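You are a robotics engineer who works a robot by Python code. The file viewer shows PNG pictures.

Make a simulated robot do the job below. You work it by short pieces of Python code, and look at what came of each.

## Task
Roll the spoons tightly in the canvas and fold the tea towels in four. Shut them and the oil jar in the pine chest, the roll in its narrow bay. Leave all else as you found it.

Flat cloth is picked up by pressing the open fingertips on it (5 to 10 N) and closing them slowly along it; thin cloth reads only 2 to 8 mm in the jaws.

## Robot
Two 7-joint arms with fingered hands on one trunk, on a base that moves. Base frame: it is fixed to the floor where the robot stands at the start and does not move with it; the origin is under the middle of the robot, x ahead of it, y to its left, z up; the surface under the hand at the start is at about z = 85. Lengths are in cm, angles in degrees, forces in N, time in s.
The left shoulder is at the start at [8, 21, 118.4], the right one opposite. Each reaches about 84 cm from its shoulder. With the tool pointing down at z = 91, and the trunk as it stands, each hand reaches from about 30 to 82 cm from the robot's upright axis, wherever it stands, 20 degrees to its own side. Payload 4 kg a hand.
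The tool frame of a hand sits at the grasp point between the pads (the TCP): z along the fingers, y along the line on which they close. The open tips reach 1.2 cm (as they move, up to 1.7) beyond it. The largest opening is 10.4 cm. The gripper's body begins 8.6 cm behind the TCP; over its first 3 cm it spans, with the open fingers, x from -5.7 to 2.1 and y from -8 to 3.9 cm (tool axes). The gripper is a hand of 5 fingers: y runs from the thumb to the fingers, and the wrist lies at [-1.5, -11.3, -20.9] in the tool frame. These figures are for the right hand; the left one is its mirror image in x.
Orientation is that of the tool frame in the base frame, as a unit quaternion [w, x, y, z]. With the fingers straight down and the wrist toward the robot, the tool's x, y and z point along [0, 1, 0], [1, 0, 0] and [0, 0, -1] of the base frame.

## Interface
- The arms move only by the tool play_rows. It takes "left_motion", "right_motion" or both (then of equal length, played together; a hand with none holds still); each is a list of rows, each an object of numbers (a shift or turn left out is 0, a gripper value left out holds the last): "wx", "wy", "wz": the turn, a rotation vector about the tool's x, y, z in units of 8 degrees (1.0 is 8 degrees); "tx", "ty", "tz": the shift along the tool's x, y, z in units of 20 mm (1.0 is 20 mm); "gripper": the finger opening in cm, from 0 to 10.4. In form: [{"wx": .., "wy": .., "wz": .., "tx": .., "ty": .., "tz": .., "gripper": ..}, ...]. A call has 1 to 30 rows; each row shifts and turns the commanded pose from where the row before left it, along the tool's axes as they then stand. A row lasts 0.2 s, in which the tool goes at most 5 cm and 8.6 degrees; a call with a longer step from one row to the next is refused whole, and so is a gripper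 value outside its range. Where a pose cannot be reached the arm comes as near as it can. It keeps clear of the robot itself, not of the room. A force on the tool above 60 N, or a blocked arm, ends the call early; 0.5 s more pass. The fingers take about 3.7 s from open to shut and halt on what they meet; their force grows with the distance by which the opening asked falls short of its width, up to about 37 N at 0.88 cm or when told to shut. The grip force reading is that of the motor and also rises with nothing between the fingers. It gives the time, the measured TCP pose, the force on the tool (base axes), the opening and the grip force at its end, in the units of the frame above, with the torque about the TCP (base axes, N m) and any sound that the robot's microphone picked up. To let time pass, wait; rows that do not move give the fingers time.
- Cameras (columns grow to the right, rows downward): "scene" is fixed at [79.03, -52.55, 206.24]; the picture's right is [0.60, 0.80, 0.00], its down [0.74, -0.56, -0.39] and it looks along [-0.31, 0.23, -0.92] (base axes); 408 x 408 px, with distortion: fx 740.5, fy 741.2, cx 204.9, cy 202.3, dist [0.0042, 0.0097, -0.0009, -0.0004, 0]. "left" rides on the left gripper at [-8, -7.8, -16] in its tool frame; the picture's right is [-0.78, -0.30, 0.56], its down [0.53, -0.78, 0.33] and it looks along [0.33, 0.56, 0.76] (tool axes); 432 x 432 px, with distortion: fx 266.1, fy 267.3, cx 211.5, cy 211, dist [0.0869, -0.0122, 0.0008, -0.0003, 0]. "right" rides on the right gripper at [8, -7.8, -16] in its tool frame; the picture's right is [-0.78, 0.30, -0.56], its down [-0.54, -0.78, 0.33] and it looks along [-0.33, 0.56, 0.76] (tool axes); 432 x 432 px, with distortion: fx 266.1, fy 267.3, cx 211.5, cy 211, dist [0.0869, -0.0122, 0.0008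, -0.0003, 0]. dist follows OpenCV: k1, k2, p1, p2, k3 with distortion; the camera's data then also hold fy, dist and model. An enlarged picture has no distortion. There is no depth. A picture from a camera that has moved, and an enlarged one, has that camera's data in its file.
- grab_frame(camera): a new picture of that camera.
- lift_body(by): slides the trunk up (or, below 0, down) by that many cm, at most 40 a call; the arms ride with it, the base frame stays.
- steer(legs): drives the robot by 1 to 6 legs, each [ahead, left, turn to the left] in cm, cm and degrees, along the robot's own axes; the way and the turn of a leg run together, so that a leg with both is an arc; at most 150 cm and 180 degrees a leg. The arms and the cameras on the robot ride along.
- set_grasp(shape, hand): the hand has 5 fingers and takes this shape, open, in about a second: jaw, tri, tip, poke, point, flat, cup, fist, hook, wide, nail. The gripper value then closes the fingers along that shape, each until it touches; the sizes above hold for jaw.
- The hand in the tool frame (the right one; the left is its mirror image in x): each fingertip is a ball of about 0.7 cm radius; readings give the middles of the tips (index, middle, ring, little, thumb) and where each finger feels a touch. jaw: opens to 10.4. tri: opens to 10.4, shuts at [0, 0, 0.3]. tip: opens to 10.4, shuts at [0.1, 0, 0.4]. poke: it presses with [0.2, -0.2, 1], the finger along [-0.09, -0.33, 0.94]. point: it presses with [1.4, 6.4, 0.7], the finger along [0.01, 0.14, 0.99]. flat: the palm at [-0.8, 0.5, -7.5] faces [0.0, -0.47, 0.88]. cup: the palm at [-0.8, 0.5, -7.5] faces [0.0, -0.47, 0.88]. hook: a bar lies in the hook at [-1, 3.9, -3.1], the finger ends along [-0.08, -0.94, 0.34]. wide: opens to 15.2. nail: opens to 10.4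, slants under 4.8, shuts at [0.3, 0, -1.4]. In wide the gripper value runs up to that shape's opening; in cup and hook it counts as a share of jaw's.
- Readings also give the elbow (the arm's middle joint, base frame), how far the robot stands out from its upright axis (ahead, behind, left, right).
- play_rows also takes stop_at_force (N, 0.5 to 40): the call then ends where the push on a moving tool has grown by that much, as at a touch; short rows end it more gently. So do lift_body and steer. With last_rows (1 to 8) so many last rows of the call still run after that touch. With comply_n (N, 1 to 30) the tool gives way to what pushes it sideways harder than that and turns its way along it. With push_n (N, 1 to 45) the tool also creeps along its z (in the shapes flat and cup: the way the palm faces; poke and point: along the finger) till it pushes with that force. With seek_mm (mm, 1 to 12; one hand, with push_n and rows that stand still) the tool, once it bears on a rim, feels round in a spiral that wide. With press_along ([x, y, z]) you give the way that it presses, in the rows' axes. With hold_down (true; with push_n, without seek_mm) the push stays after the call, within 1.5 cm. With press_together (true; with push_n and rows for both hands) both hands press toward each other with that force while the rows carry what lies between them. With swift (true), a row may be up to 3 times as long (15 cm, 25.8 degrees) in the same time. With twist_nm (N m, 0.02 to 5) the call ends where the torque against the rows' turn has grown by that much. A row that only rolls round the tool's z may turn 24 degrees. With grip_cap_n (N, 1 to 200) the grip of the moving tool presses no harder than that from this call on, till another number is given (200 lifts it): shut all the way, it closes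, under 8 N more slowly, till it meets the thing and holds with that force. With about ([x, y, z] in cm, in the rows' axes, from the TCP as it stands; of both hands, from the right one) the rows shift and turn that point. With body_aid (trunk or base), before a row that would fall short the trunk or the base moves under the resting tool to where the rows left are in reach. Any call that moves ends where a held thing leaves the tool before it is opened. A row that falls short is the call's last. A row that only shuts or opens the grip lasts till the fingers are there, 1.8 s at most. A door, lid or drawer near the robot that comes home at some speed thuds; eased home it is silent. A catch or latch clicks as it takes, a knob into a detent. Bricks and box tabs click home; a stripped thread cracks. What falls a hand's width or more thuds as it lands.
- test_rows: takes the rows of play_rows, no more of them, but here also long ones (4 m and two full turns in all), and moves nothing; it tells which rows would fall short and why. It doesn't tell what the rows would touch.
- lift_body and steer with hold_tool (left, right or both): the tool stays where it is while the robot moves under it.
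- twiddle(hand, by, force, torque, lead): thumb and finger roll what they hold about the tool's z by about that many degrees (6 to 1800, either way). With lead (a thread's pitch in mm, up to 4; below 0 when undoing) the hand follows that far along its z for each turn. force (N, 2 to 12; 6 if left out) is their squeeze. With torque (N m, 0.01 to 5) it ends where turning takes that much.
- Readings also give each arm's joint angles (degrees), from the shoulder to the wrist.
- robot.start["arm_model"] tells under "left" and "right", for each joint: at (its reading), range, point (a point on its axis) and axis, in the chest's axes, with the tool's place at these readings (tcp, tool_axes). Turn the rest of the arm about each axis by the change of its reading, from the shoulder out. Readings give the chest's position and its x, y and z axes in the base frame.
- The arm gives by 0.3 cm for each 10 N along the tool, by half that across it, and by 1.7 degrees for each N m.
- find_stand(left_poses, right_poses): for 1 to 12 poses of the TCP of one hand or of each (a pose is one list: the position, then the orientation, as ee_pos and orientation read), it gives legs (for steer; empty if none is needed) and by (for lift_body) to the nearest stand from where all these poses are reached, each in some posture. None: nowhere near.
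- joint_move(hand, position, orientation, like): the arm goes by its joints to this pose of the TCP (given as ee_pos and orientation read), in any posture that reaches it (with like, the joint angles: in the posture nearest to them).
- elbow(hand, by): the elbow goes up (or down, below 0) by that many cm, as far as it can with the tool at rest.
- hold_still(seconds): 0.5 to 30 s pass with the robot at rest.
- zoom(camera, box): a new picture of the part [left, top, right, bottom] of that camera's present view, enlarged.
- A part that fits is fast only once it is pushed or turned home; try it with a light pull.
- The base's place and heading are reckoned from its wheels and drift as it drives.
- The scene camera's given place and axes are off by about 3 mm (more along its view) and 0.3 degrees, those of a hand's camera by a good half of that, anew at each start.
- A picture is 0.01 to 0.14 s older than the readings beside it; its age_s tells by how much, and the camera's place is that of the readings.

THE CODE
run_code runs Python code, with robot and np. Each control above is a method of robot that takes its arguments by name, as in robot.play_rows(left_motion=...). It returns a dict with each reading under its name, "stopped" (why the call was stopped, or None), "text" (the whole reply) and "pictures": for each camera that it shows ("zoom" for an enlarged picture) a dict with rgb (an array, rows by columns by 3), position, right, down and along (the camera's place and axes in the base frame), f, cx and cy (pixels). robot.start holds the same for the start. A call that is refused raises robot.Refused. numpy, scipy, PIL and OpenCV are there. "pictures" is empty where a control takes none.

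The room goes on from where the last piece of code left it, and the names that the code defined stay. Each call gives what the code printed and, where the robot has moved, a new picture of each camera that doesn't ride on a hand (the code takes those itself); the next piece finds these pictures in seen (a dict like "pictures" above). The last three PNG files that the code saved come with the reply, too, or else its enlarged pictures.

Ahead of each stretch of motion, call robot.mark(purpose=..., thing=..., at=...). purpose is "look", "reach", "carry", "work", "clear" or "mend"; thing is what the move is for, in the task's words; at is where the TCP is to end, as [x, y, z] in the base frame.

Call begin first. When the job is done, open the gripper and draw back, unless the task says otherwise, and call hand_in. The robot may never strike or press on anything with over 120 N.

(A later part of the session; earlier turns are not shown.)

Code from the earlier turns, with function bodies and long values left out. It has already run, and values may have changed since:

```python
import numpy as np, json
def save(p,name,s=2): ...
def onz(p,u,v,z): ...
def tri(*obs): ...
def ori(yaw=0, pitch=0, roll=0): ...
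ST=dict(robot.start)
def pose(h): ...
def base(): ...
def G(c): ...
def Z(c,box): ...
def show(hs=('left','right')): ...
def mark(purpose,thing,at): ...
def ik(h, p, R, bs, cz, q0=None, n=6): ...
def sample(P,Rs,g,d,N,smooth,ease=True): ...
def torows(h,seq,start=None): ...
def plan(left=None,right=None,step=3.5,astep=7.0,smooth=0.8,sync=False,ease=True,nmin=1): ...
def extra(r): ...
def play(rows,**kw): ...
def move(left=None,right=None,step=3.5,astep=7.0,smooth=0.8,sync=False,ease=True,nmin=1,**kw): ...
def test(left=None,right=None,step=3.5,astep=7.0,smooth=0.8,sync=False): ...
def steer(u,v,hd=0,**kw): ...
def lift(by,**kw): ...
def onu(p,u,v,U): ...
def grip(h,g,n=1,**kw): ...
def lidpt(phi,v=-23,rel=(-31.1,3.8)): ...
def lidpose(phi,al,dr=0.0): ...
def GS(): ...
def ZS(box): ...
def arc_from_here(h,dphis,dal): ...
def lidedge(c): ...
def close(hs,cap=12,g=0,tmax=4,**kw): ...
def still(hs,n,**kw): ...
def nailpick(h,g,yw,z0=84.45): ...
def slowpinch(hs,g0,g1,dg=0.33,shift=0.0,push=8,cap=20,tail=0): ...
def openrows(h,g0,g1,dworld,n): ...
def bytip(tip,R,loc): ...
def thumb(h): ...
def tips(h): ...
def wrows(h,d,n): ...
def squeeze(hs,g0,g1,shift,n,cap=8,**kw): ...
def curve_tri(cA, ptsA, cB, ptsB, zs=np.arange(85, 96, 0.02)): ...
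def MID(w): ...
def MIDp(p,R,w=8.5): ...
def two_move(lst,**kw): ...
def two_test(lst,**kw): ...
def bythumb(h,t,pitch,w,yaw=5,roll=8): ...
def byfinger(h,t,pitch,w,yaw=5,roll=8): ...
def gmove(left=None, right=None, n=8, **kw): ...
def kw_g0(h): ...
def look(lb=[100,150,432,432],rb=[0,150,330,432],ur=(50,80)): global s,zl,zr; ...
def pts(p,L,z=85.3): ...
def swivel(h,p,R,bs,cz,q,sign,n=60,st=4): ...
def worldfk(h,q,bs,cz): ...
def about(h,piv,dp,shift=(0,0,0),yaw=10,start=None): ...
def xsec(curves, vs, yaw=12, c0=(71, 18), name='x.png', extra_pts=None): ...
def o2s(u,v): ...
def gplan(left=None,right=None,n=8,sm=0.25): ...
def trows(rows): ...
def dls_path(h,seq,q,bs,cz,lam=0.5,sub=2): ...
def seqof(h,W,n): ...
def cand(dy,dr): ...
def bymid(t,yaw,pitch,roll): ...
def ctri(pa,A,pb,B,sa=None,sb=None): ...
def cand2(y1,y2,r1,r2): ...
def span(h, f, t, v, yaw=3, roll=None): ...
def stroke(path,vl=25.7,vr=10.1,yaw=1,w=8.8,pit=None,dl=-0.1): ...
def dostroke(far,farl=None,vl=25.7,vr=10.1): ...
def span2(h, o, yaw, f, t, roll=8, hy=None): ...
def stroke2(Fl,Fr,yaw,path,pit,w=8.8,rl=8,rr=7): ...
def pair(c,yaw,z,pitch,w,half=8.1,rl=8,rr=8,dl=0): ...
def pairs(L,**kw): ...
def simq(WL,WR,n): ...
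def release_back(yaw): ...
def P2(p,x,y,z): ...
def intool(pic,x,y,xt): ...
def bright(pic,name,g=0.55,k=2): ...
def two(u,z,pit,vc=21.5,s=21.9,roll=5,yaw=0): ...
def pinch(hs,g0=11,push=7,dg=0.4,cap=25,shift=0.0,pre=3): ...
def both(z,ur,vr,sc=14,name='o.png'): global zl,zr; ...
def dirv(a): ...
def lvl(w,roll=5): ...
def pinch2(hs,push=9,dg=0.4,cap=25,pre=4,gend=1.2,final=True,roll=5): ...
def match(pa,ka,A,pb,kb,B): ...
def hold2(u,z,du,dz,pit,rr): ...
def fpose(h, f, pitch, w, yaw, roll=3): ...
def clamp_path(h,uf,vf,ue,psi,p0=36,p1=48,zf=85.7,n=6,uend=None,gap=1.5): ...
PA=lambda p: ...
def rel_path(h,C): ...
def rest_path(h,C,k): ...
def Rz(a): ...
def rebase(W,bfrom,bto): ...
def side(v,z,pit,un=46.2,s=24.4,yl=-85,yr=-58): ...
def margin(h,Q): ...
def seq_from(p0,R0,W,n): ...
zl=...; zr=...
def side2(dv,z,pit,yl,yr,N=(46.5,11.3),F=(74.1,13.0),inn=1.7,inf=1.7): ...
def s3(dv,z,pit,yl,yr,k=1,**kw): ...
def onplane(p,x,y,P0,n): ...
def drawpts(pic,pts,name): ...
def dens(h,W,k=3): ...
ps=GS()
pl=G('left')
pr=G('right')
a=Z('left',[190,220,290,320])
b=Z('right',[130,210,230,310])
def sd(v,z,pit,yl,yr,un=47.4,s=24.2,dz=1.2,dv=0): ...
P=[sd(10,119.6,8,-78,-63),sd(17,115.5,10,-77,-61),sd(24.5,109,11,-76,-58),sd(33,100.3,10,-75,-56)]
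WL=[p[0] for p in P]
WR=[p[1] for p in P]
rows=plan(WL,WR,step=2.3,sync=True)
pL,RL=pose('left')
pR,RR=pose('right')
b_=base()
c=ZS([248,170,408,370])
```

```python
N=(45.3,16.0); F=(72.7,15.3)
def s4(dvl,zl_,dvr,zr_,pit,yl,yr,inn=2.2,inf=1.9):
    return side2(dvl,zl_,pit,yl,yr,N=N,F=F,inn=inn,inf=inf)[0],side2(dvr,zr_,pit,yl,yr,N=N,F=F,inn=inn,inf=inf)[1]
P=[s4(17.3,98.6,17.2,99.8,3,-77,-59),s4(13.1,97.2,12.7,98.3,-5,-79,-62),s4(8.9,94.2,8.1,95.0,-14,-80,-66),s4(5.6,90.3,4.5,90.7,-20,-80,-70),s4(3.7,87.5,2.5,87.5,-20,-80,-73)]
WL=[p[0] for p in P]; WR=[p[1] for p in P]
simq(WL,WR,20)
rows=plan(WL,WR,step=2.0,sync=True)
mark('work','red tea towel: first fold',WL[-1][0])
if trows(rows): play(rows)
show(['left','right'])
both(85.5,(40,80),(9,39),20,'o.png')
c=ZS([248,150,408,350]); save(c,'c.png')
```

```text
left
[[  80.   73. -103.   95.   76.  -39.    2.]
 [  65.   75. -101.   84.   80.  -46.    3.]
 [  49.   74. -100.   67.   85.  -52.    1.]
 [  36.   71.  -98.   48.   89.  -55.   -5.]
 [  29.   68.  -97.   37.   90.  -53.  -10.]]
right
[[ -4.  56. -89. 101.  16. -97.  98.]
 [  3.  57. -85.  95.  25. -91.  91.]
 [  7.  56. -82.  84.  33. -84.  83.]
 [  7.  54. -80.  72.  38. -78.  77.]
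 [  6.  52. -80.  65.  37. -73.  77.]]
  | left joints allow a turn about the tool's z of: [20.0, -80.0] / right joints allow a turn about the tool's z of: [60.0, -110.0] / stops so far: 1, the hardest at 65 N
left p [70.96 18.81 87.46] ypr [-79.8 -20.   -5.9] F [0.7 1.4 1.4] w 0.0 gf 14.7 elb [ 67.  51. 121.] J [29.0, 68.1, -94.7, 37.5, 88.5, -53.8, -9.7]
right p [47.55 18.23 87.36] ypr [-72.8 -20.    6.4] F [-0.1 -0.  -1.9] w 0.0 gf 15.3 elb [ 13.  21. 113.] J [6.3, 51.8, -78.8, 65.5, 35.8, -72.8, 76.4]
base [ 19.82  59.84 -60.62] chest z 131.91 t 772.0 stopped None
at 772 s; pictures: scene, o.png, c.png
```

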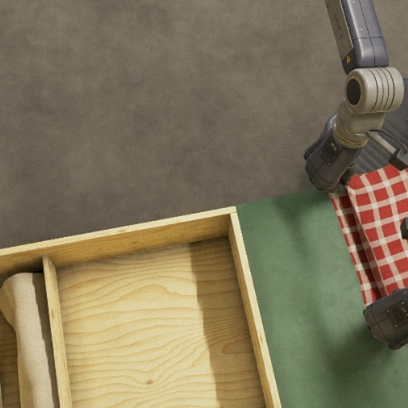

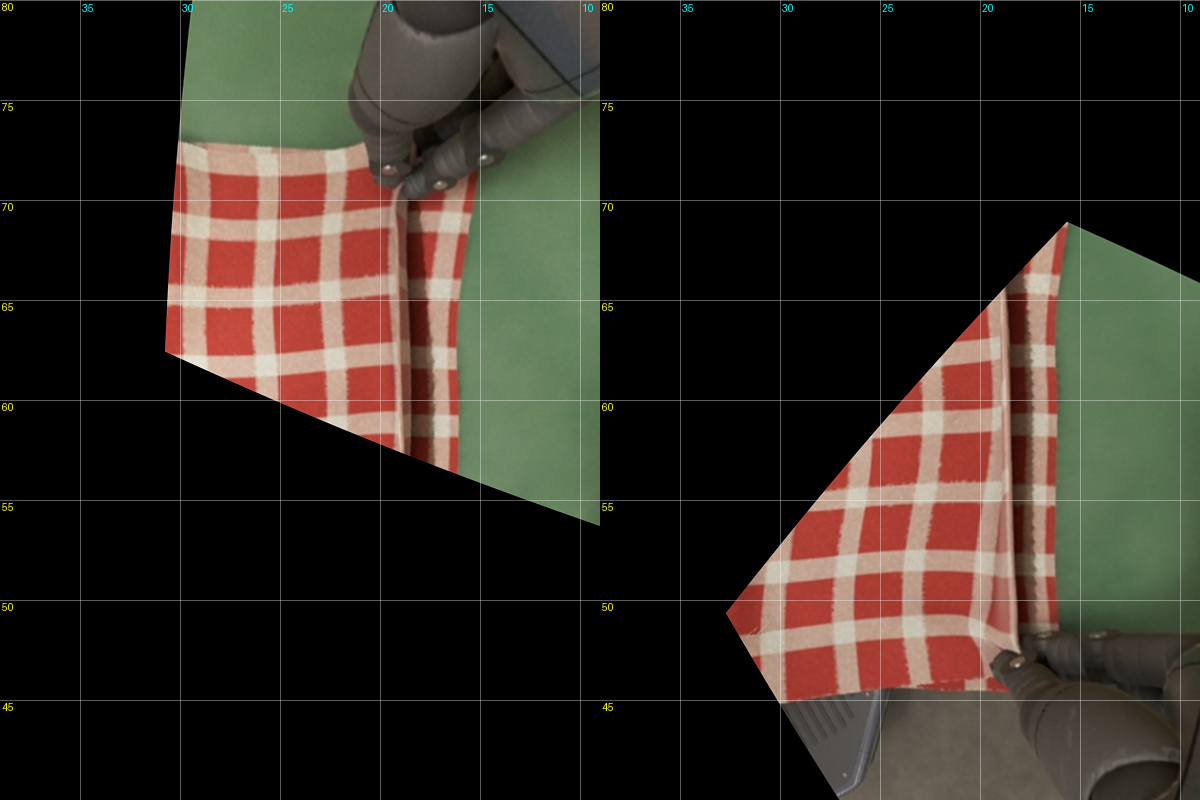

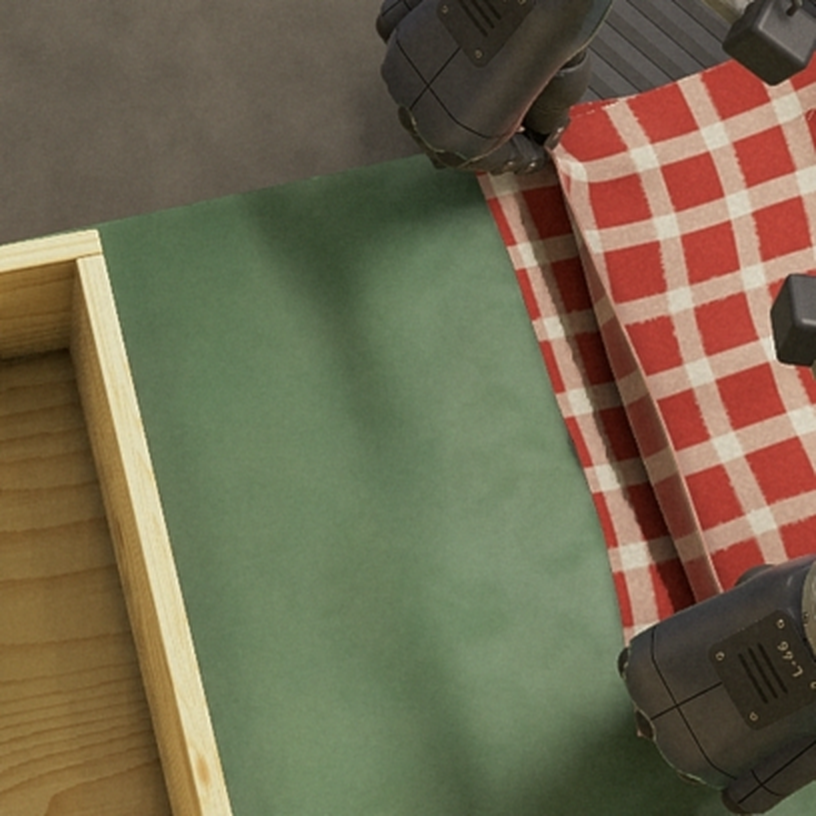

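```python
def tpose(h,t,pitch,w,yaw,roll):
    R=ori(yaw,pitch,roll); return (np.array(t,float)-R@np.array([0,-(w/2+0.8),0.3]),R,w)
T={'left':(70.8,18.8),'right':(47.7,18.4)}; YW={'left':-80,'right':-74}; RL_={'left':-4,'right':4}
W={h:[tpose(h,T[h]+(86.9,),-10,0,YW[h],RL_[h]),tpose(h,T[h]+(86.35,),0,0,YW[h],RL_[h])] for h in T}
mark('work','red tea towel: press the corners down',W['left'][-1][0])
rows=gplan(W['left'],W['right'],n=4)
for k in rows:
    for r_ in rows[k]: r_.pop('gripper',None)
play(rows)
show(['left','right'])
still(['left','right'],5,push_n=3)
show(['left','right']); print(tips('left').round(2)); print(tips('right').round(2))
both(85.5,(40,80),(9,39),20,'o.png')
```

```text
| left joints allow a turn about the tool's z of: [0.0, 0.0] / right joints allow a turn about the tool's z of: [80.0, -60.0] / stops so far: 1, the hardest at 65 N
left p [70.95 18.1  86.77] ypr [-80.2  -0.2  -4.2] F [-0.6  1.3  2.9] w 0.0 gf 15.1 elb [ 68.  58. 118.] J [43.7, 62.8, -99.2, 55.7, 79.8, -31.4, -6.3]
right p [47.9  17.7  86.65] ypr [-74.1  -0.3   3.8] F [ 0.1 -0.2  0.5] w 0.0 gf 15.2 elb [ 13.  21. 112.] J [4.8, 49.9, -89.8, 71.4, 13.4, -74.1, 95.0]
base [ 19.82  59.84 -60.62] chest z 131.82 t 774.0 stopped None
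  | left joints allow a turn about the tool's z of: [0.0, 0.0] / right joints allow a turn about the tool's z of: [80.0, -60.0] / stops so far: 1, the hardest at 65 N
left p [70.93 18.1  86.77] ypr [-80.2  -0.3  -4.2] F [-0.4  1.2  2.9] w 0.0 gf 14.8 elb [ 68.  58. 118.] J [43.7, 62.8, -99.2, 55.7, 79.8, -31.4, -6.4]
right p [47.96 17.76 86.46] ypr [-74.1  -0.3   3.8] F [-0.9 -0.9  3.3] w 0.0 gf 15.0 elb [ 13.  21. 112.] J [4.6, 49.7, -89.8, 70.9, 13.3, -73.9, 95.1]
base [ 19.82  59.84 -60.62] chest z 131.83 t 775.1 stopped None
[[70.34 17.57 86.31]
 [71.98 18.25 86.32]
 [73.58 18.68 86.6 ]
 [75.22 18.63 87.72]
 [70.77 18.84 86.51]]
[[48.3  17.51 86.  ]
 [46.88 17.36 86.01]
 [45.2  17.11 86.21]
 [43.86 16.36 87.32]
 [47.54 18.22 86.04]]
at 775 s; pictures: scene, o.png
```

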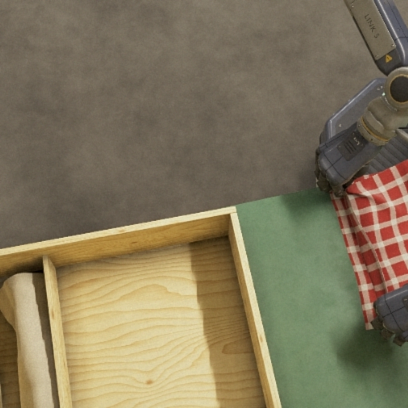

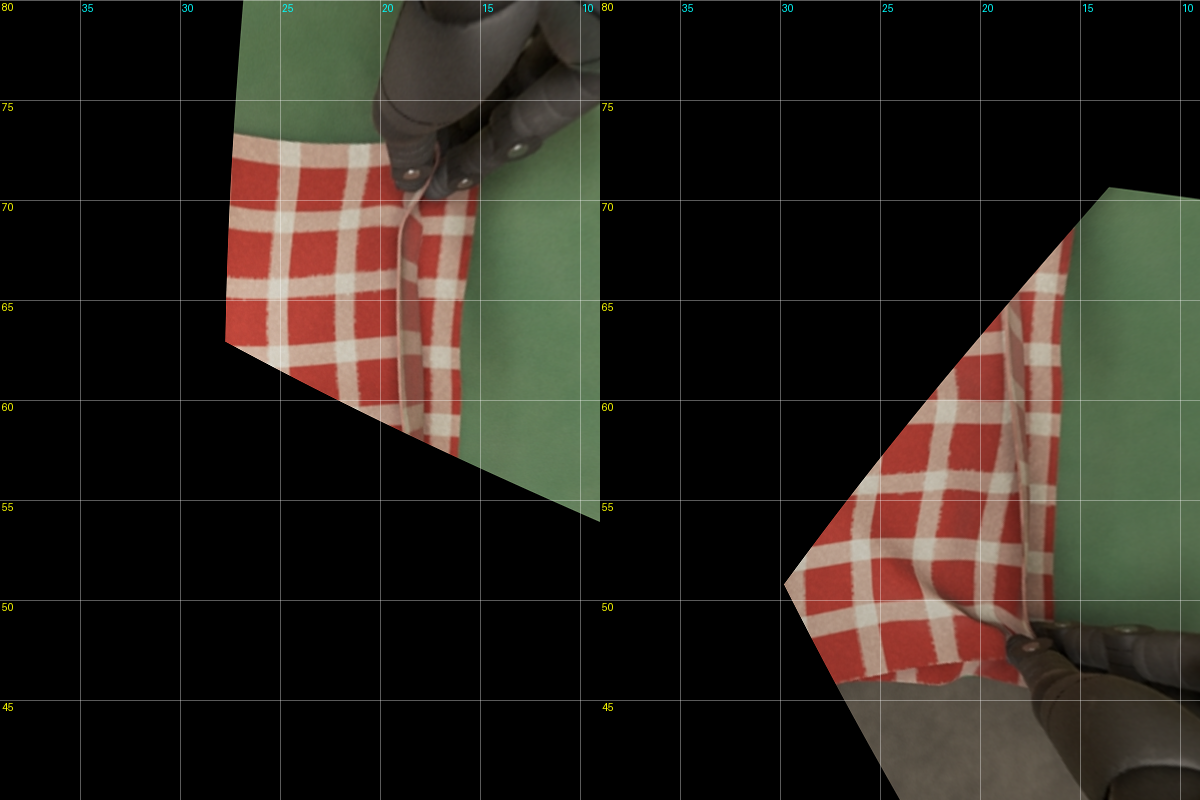

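```python
T={'left':(70.8,18.95,86.15),'right':(47.55,18.3,85.98)}
W={h:[tpose(h,T[h],1,0.0,YW[h],RL_[h])[:2]+(0.8,),tpose(h,T[h],4,1.0,YW[h],RL_[h])[:2]+(1.8,),tpose(h,T[h],7,2.2,YW[h],RL_[h])[:2]+(2.9,),tpose(h,T[h],9,3.4,YW[h],RL_[h])[:2]+(4.0,),tpose(h,T[h],10,4.5,YW[h],RL_[h])[:2]+(4.6,)] for h in T}
mark('clear','red tea towel',W['left'][-1][0])
rows=gplan(W['left'],W['right'],n=10)
if trows(rows): play(rows)
show(['left','right']); print(tips('left').round(2)[[0,1,4]]); print(tips('right').round(2)[[0,1,4]])
both(85.5,(40,80),(9,39),20,'o.png')
save(Z('left',[150,170,300,320]),'a.png'); save(Z('right',[130,170,280,320]),'b.png')
```

```text
| left joints allow a turn about the tool's z of: [0.0, 0.0] / right joints allow a turn about the tool's z of: [90.0, -90.0] / stops so far: 1, the hardest at 65 N
left p [71.38 16.09 86.95] ypr [-79.9  10.2  -4. ] F [-0.3  1.7  3.8] w 4.58 gf 0.1 elb [ 67.  59. 116.] J [45.9, 58.0, -96.6, 55.6, 80.3, -21.1, -13.5]
right p [48.28 15.6  86.97] ypr [-73.9   9.7   4.1] F [0.6 1.8 5.2] w 4.99 gf 0.0 elb [ 13.  21. 112.] J [4.9, 48.8, -93.3, 70.6, 2.2, -73.6, 101.0]
base [ 19.82  59.85 -60.62] chest z 131.83 t 777.6 stopped None
[[71.25 13.03 87.09]
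 [72.96 13.35 86.99]
 [70.76 19.3  86.05]]
[[49.64 12.86 87.16]
 [48.1  12.39 87.03]
 [47.35 18.82 86.08]]
at 778 s; pictures: scene, o.png, a.png, b.png
```

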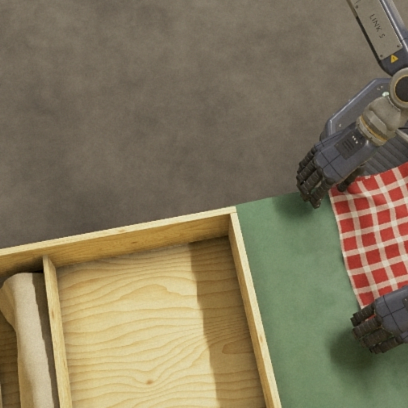

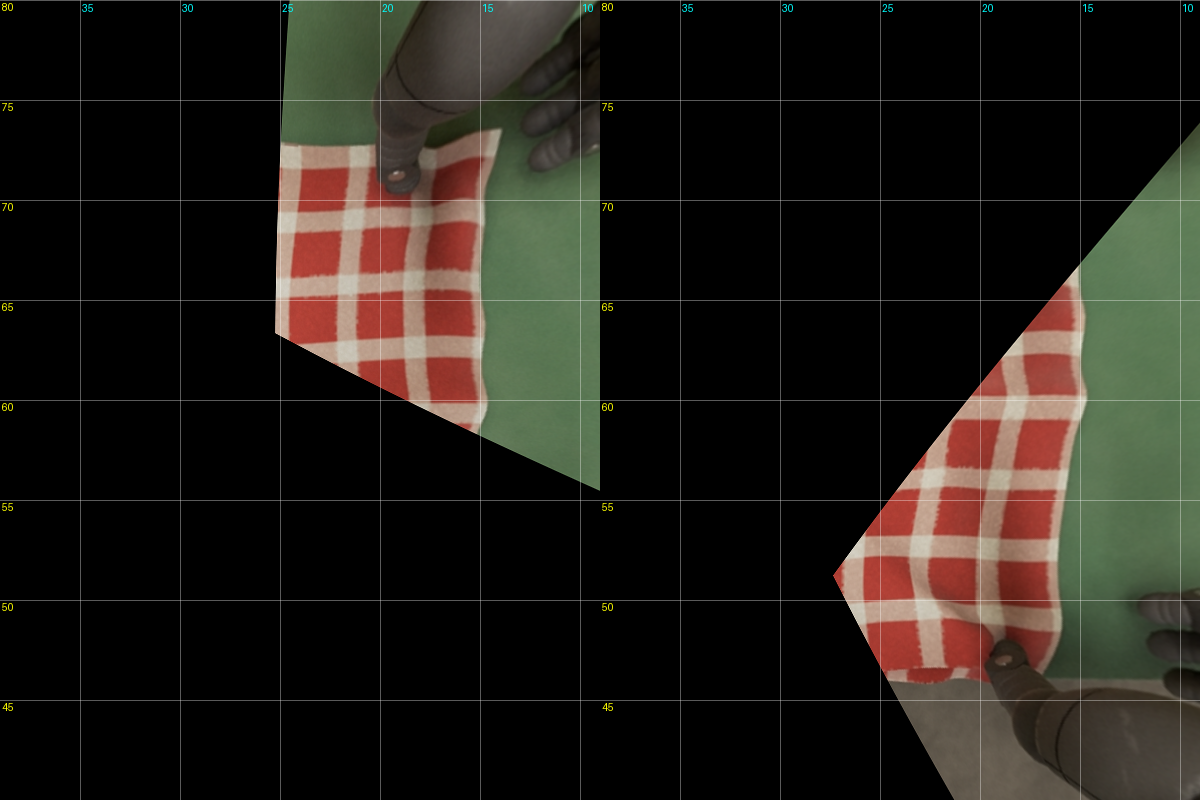

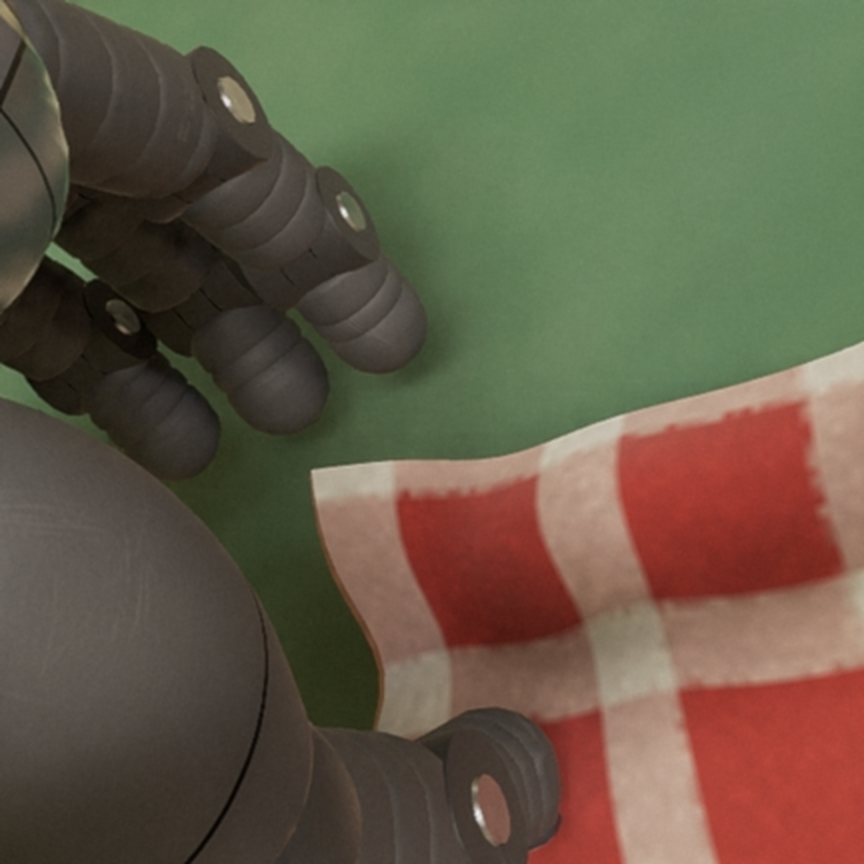

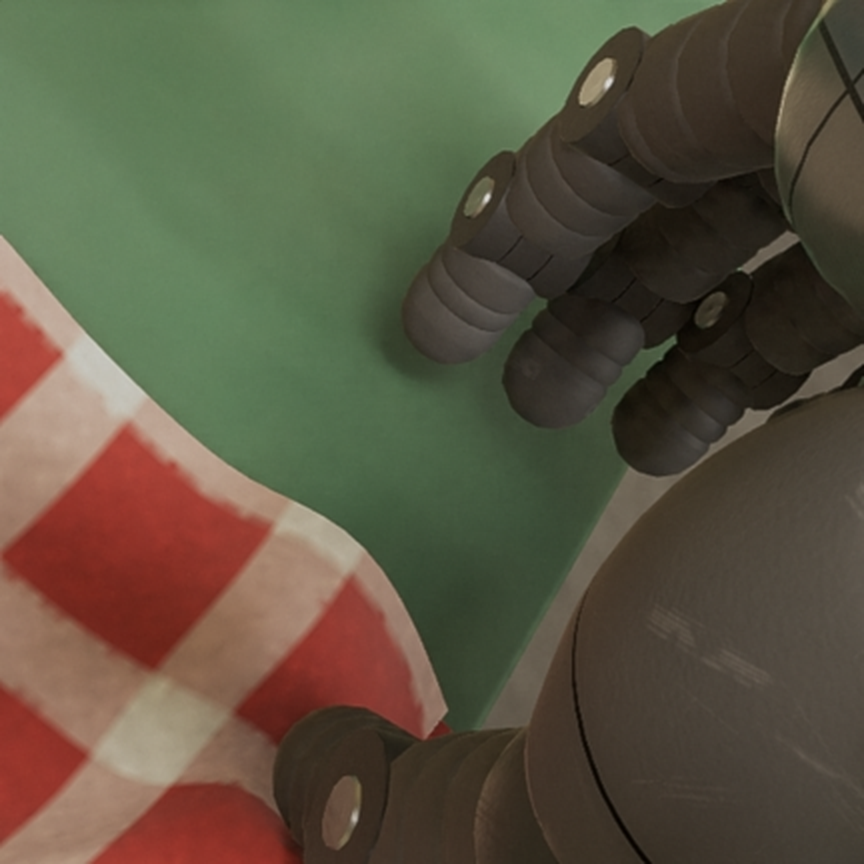

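```python
vc=24.3; B2=(-7.5,vc,0)
VF={'left':vc+7.2,'right':vc-7.0}
Cc={h:clamp_path(h,48.3,VF[h],46,22) for h in VF}
pre={h:(Cc[h][0][0]+np.array([-3,0,12]),Cc[h][0][1],4.0) for h in VF}
W={}
for h in VF:
    p,R=pose(h)
    W[h]=[(p+[0,0,4],R,4.4),(p+[-1.5 if h=='left' else -1,0,10],R,4.2)]+rebase([pre[h]],B2,base())
    print(h,W[h][-1][0].round(1))
    Q=dls_path(h,seqof(h,W[h],15),ST[h+'_joint angles'],base(),131.8); print(Q[4::5].round(0),margin(h,Q))
    Q2=dls_path(h,seq_from(pre[h][:2],[c[:2] for c in Cc[h]],14) if False else [(pre[h][0]*(1-t)+Cc[h][0][0]*t,pre[h][1]) for t in np.linspace(0,1,5)]+[c[:2] for c in Cc[h]],Q[-1],B2,131.8); print(Q2[[0,4,-1]].round(0),margin(h,Q2))
```

```text
left [51.5 19.6 96.5]
[[  49.   62.  -97.   63.   75.  -25.   -4.]
 [  51.   68.  -96.   73.   68.  -31.    8.]
 [  90.   23. -119.  102.   -8.  -20.   30.]] 17.40395585962635
[[  90.   23. -119.  102.   -8.  -20.   30.]
 [  78.   12. -103.   73.  -14.    2.   26.]
 [ 104.    7. -123.   67.   -9.   22.   14.]] 3.4009199223964117
right [38.  12.  96.5]
[[   7.   52.  -92.   77.    5.  -78.   98.]
 [  10.   56.  -89.   86.    9.  -86.   94.]
 [  56.   58. -127.  102.  -42.  -42.  105.]] 20.19684896323919
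[[  56.   58. -127.  102.  -42.  -42.  105.]
 [  50.   43. -124.   73.  -70.  -33.  129.]
 [  50.   40. -129.   67.  -89.  -48.  146.]] 18.002468193913018
at 778 s; pictures: none, as the robot has not moved
```

```python
for h in VF:
    w=W[h][-1]; W[h][-1]=(w[0]+[0,0,2.5],w[1],w[2])
rows=plan([w[:2] for w in W['left']],[w[:2] for w in W['right']],step=3.5,sync=True)
mark('reach','red tea towel: near end of the strip',pre['left'][0])
if trows(rows):
    play(rows)
    c=ZS([248,150,408,350]); save(c,'c.png')
    steer(*B2)
show(['left','right'])
both(85.3,(40,78),(8,42),18,'o.png')
save(zr,'b.png')
```

```text
| left joints allow a turn about the tool's z of: [310.0, -140.0] / right joints allow a turn about the tool's z of: [140.0, -310.0] / stops so far: 1, the hardest at 65 N
  | stops so far: 1, the hardest at 65 N / cut short: leg 1
left p [43.86 33.03 98.87] ypr [-22.3  35.7   0.1] F [-1.  -1.7  2.5] w 4.48 gf 0.0 elb [ -0.  59. 105.] J [86.0, 23.8, -115.1, 106.2, -4.6, -25.1, 27.1]
right p [43.81 17.65 98.93] ypr [21.8 36.3 -0.5] F [-0.2  1.   2.2] w 4.55 gf 0.1 elb [ 15. -19. 119.] J [54.2, 62.5, -125.7, 106.2, -37.1, -44.7, 103.7]
base [-7.19 25.78 -0.12] chest z 131.83 t 784.5 stopped None
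at 784 s; pictures: scene, c.png, o.png, b.png
```

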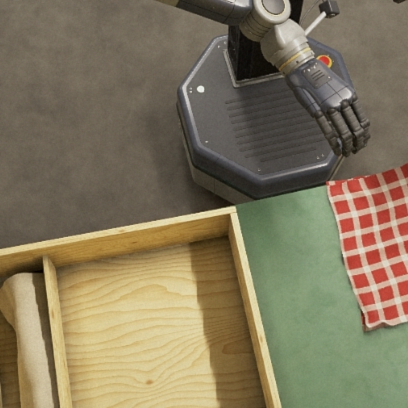

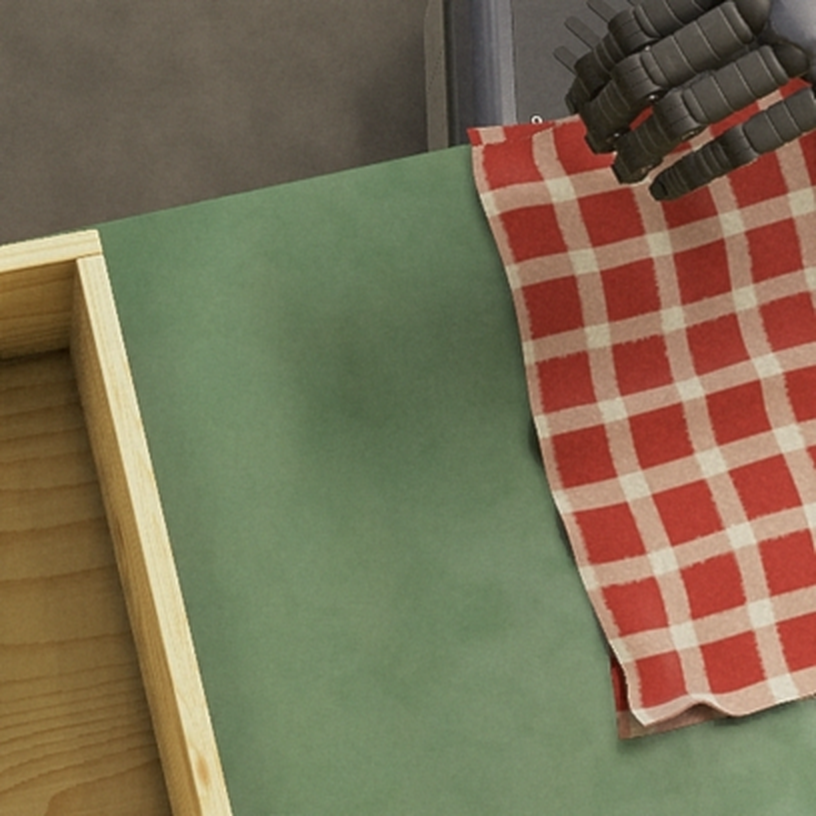

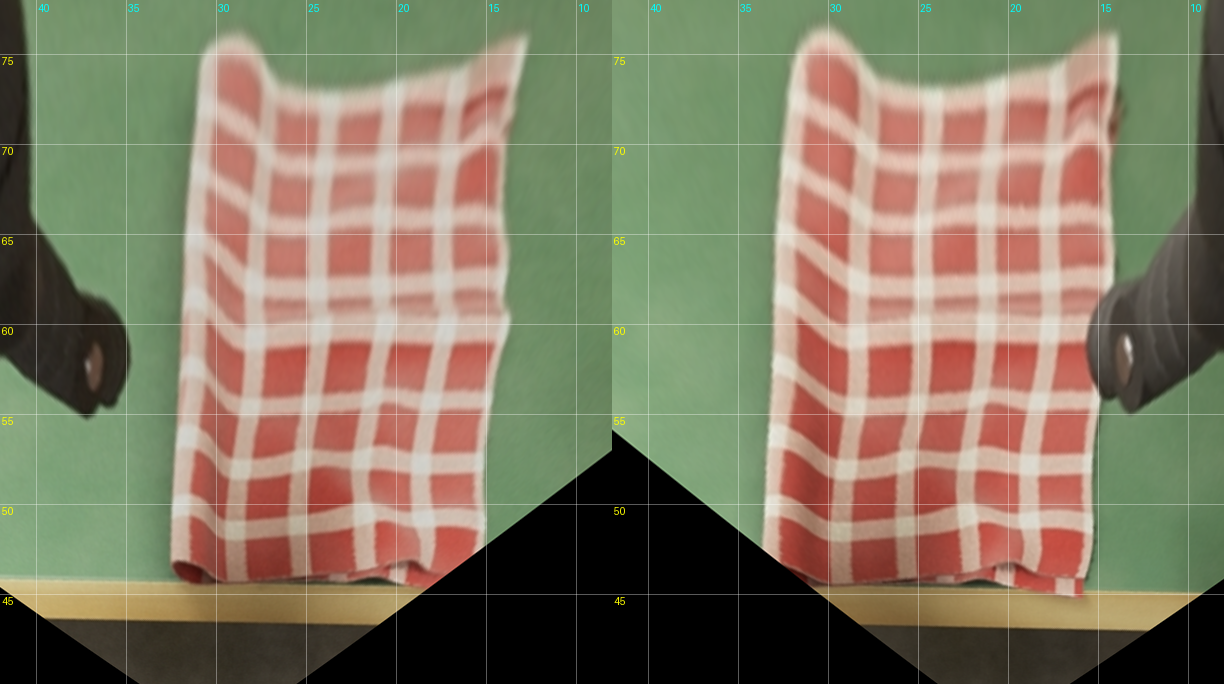

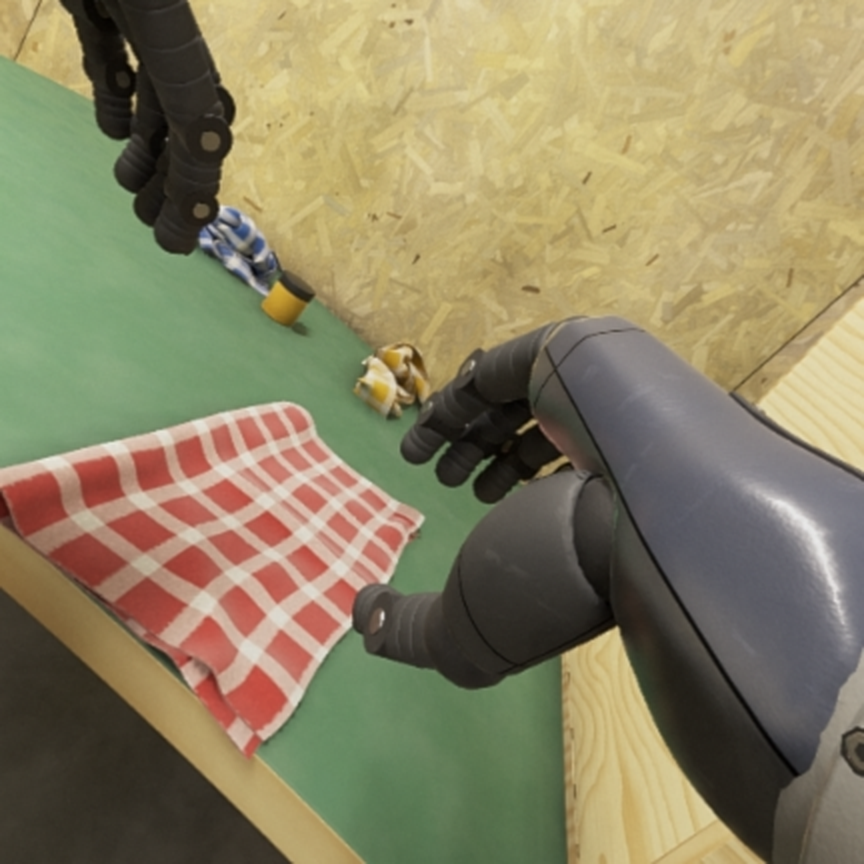

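```python
print(ST['text'][:1500])
ue=45.65
for p_,pts in ((zl,None),(zr,None)): pass
VF={'left':30.6,'right':17.7}
Cc={h:clamp_path(h,48.5,VF[h],ue,22,zf=85.95) for h in VF}
for h in VF:
    print(h,[(c[0].round(1).tolist(),c[2]) for c in Cc[h]])
W={h:[(Cc[h][0][0]+np.array([-0.8,0,5]),Cc[h][0][1],Cc[h][0][2]),(Cc[h][0][0]+np.array([0,0,1.3]),Cc[h][0][1],Cc[h][0][2])] for h in VF}
rows=gplan(W['left']+Cc['left'],W['right']+Cc['right'],n=27); print(trows(rows))
```

```text
clock: 784.5
left_ee_pos: [53.43, 12.63, 98.87]
left_orientation: [0.284, 0.882, 0.357, 0.116]
left_ft_force: [-1.6, -1.2, 2.5]
left_wrist_torque: [0.24, 0.3, 0.34]
left_width: 4.48
left_gripper_force: 0.0
left_shape: jaw
left_fingertips: [[-0.63, 2.97, 0.44], [1.11, 2.94, 0.41], [2.67, 3.03, 0.02], [4.27, 3.19, -1.21], [0.07, -3.09, 0.24]]
left_joint angles: [86.0, 23.8, -115.1, 106.2, -4.6, -25.1, 27.1]
left_elbow: [23.8, 54.4, 104.7]
right_ee_pos: [47.21, -1.43, 98.93]
right_orientation: [0.227, 0.684, 0.66, 0.214]
right_ft_force: [0.2, 1.0, 2.2]
right_wrist_torque: [-0.03, 0.35, -0.16]
right_width: 4.55
right_gripper_force: 0.1
right_shape: jaw
right_fingertips: [[0.52, 3.0, 0.36], [-1.09, 3.0, 0.38], [-2.8, 3.12, 0.01], [-4.28, 3.2, -1.16], [0.07, -2.98, 0.27]]
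right_joint angles: [54.2, 62.5, -125.7, 106.2, -37.1, -44.7, 103.7]
right_elbow: [6.4, -23.2, 119.0]
trunk travel left (down, up): [-69.3, 14.7]
robot x, y, heading: [3.77, 26.5, -23.8]
stands out: [56.0, 27.0, 41.0, 50.0]
chest position: [3.86, 26.16, 131.83]
chest axes: [[0.9144, -0.4048, -0.0018], [0.4048, 0.9144, -0.0008], [0.002, 0.0, 1.0]]
stops so far: 1, the hardest at 65 N
cut short: leg 1
left [([46.0, 31.3, 84.6], np.float64(4.4)), ([45.8, 31.2, 84.6], np.float64(3.87)), ([45.6, 31.1, 84.7], np.float64(3.32)), ([45.4, 31.0, 84.8], np.float64(2.74)), ([45.2, 30.9, 85.0], np.float64(2.12)), ([44.9, 30.8, 85.2], np.float64(1.47)), ([44.7, 30.7, 85.4], np.float64(0.78))]
right [([46.0, 17.0, 84.6], np.float64(4.4)), ([45.8, 17.1, 84.6], np.float64(3.87)), ([45.6, 17.2, 84.7], np.float64(3.32)), ([45.4, 17.3, 84.8], np.float64(2.74)), ([45.2, 17.4, 85.0], np.float64(2.12)), ([44.9, 17.5, 85.2], np.float64(1.47)), ([44.7, 17.6, 85.4], np.float64(0.78))]
True
at 784 s; pictures: scene
```

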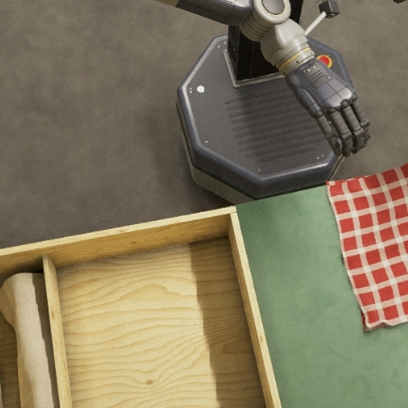

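```python
mark('reach','red tea towel: near end of the strip',Cc['left'][0][0])
W={h:[(Cc[h][0][0]+np.array([-1.2,0,6]),Cc[h][0][1],4.4),(Cc[h][0][0]+np.array([-0.4,0,2.0]),Cc[h][0][1],4.4)] for h in VF}
play(gplan(W['left'],W['right'],n=6))
show(['left','right']); print(tips('left').round(2)[[0,1,4]]); print(tips('right').round(2)[[0,1,4]])
both(85.0,(40,56),(10,38),22,'o.png')
save(zl,'a.png'); save(zr,'b.png')
```

```text
| left joints allow a turn about the tool's z of: [300.0, 0.0] / right joints allow a turn about the tool's z of: [290.0, -80.0] / stops so far: 1, the hardest at 65 N
left p [45.61 31.23 86.56] ypr [-22.3  35.7   0.1] F [-2.7 -0.8  2. ] w 4.3 gf 0.1 elb [ -1.  53. 102.] J [88.6, 10.9, -114.2, 80.0, -15.0, -3.2, 25.5]
right p [45.76 16.82 86.57] ypr [22.1 35.8 -0.1] F [-0.7 -1.6  0.3] w 4.39 gf 0.0 elb [ 13. -15. 112.] J [52.7, 47.3, -127.2, 80.2, -64.7, -35.2, 124.6]
base [-7.2  25.76 -0.12] chest z 131.83 t 786.8 stopped None
[[47.8  29.66 87.94]
 [48.38 31.25 87.92]
 [43.5  32.05 84.61]]
[[47.96 18.32 87.98]
 [48.52 16.81 87.89]
 [43.64 16.04 84.61]]
at 787 s; pictures: scene, o.png, a.png, b.png
```

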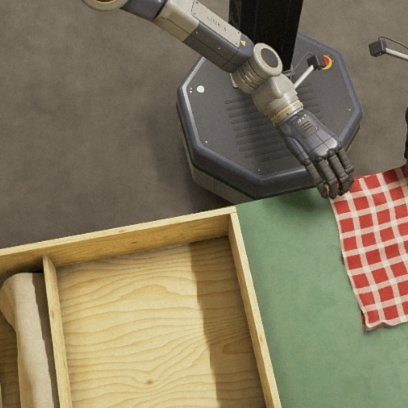

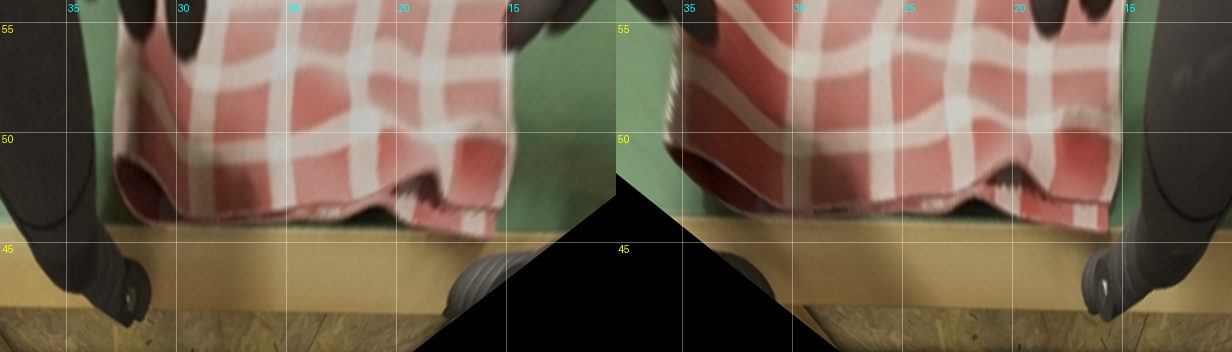

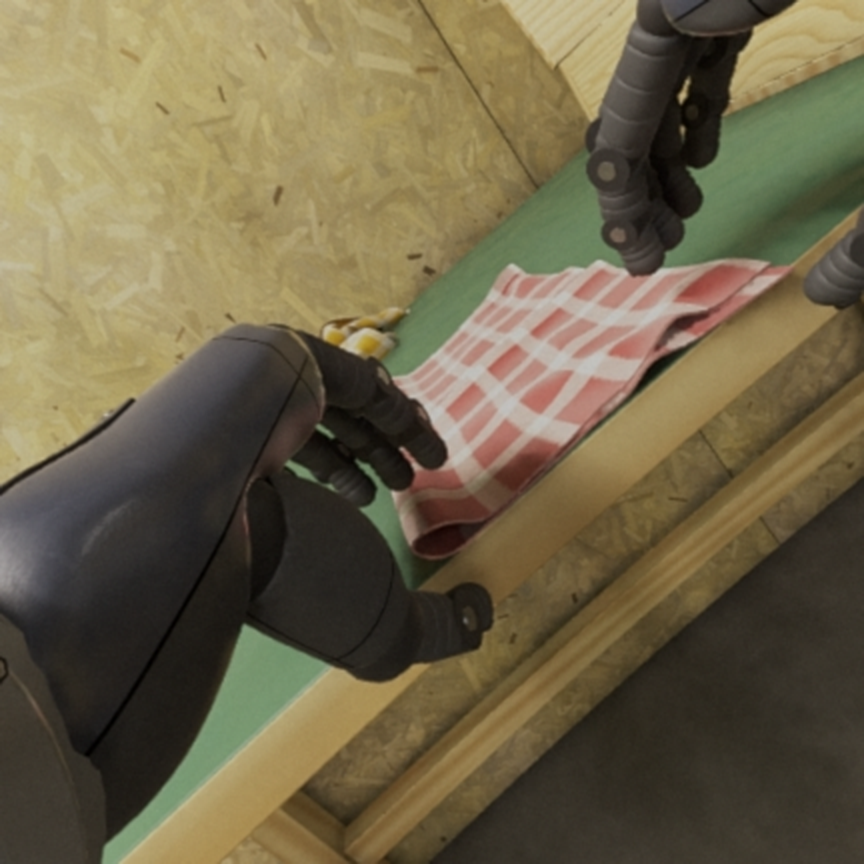

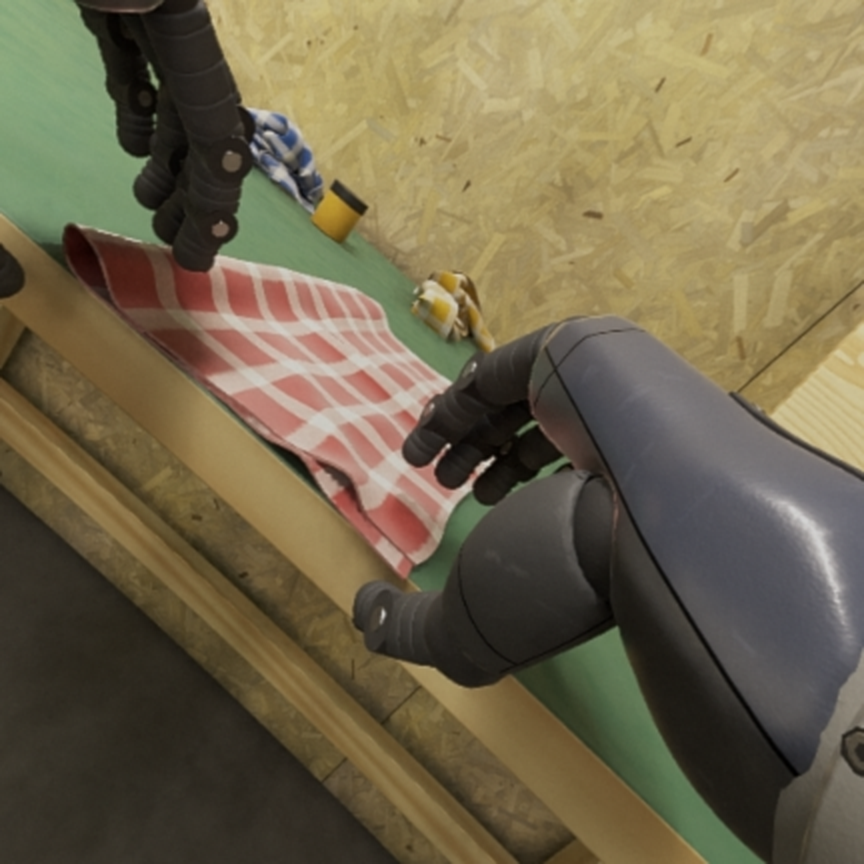

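```python
VF={'left':30.4,'right':18.0}; UE={'left':45.8,'right':45.55}
Cc={h:clamp_path(h,48.6,VF[h],UE[h],22,zf=85.95) for h in VF}
W={h:[(Cc[h][0][0]+np.array([0,0,0.15]),Cc[h][0][1],Cc[h][0][2])] for h in VF}
play(gplan(W['left'],W['right'],n=4),stop_at_force=7)
hs=['left','right']
still(hs,5,push_n=4,press_along=PA(36))
show(hs); print(tips('left').round(2)[[0,1,4]]); print(tips('right').round(2)[[0,1,4]])
save(G('left'),'a.png'); save(G('right'),'b.png')
```

```text
| left joints allow a turn about the tool's z of: [300.0, 0.0] / right joints allow a turn about the tool's z of: [290.0, -80.0] / stops so far: 1, the hardest at 65 N
  | left joints allow a turn about the tool's z of: [300.0, 0.0] / right joints allow a turn about the tool's z of: [290.0, -80.0] / stops so far: 1, the hardest at 65 N
left p [46.22 31.15 84.46] ypr [-21.9  36.2   0.3] F [-2.3 -1.3  3.1] w 4.29 gf 0.1 elb [ -1.  51. 102.] J [83.0, 7.8, -106.1, 73.9, -16.4, 1.5, 23.9]
right p [45.94 17.24 84.41] ypr [22.1 36.  -0.1] F [-0.2 -0.2  2.8] w 4.65 gf 0.1 elb [ 13. -14. 111.] J [50.4, 44.6, -126.5, 74.7, -69.7, -35.3, 129.4]
base [-7.2  25.76 -0.12] chest z 131.83 t 789.7 stopped None
[[48.42 29.6  85.86]
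 [48.98 31.19 85.85]
 [44.13 31.95 82.49]]
[[48.17 18.81 85.82]
 [48.9  17.24 85.85]
 [43.78 16.38 82.3 ]]
at 790 s; pictures: scene, a.png, b.png
```

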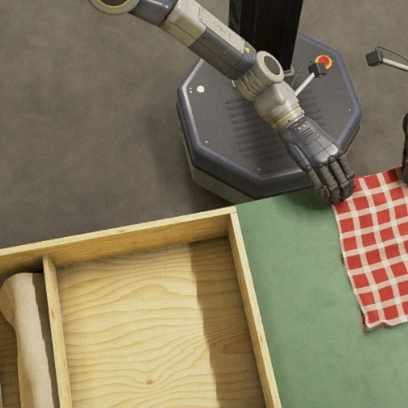

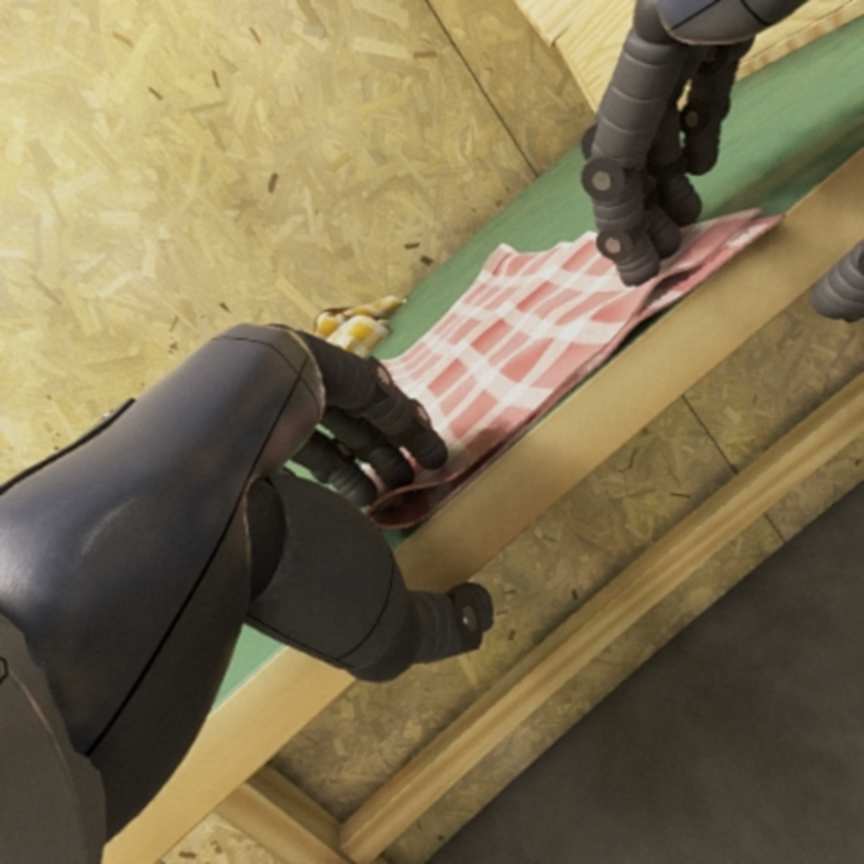

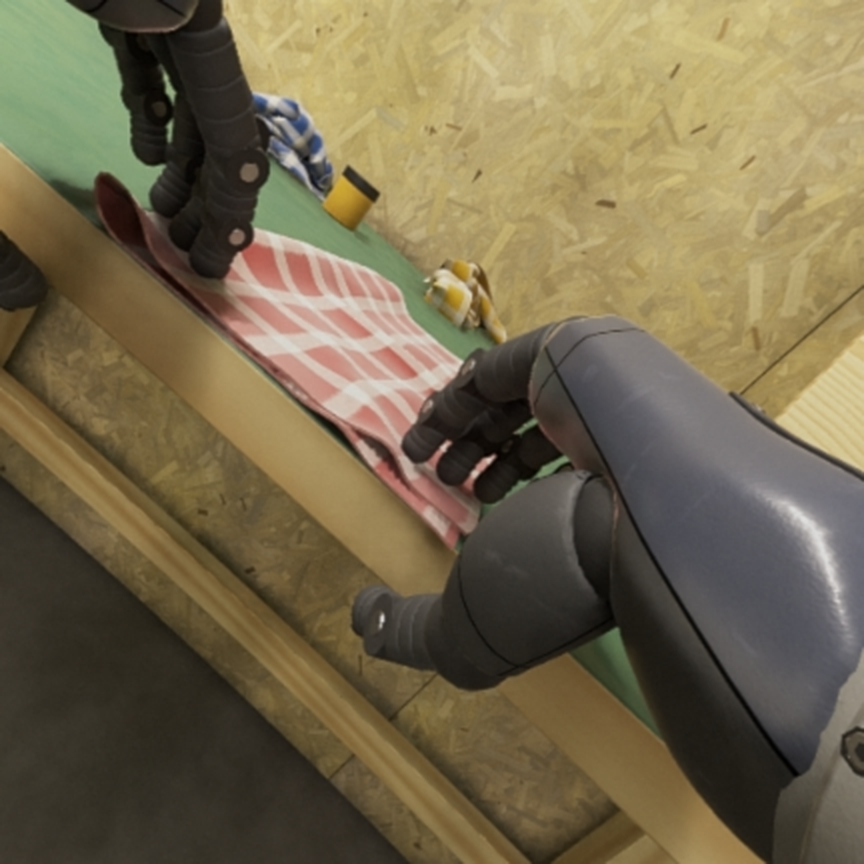

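```python
mark('work','red tea towel: slide the end onto the thumbs and clamp',Cc['left'][-1][0])
W={h:rel_path(h,Cc[h])[:4] for h in hs}
play(gplan(W['left'],W['right'],n=8),push_n=4,press_along=PA(40))
show(hs); print(tips('left').round(2)[[0,1,4]]); print(tips('right').round(2)[[0,1,4]])
save(Z('left',[130,150,330,350]),'a.png'); save(Z('right',[100,150,300,350]),'b.png')
```

```text
| left joints allow a turn about the tool's z of: [290.0, 0.0] / right joints allow a turn about the tool's z of: [300.0, -110.0] / stops so far: 1, the hardest at 65 N
left p [45.21 30.75 84.8 ] ypr [-21.8  43.9  -0.5] F [-0.5 -1.6  3.5] w 2.28 gf 0.1 elb [ -2.  50. 102.] J [108.1, 6.4, -129.1, 70.5, -6.3, 14.6, 11.2]
right p [45.07 17.64 84.76] ypr [21.8 43.9  0.2] F [ 2.1 -0.1  2.4] w 2.41 gf 2.4 elb [ 13. -13. 110.] J [50.8, 41.9, -130.3, 71.0, -83.4, -44.5, 141.3]
base [-7.2  25.76 -0.12] chest z 131.84 t 791.8 stopped None
[[46.44 29.57 85.67]
 [47.14 31.24 85.81]
 [44.38 31.12 83.61]]
[[46.43 18.73 85.81]
 [47.12 17.29 85.9 ]
 [44.11 17.33 83.56]]
at 792 s; pictures: scene, a.png, b.png
```

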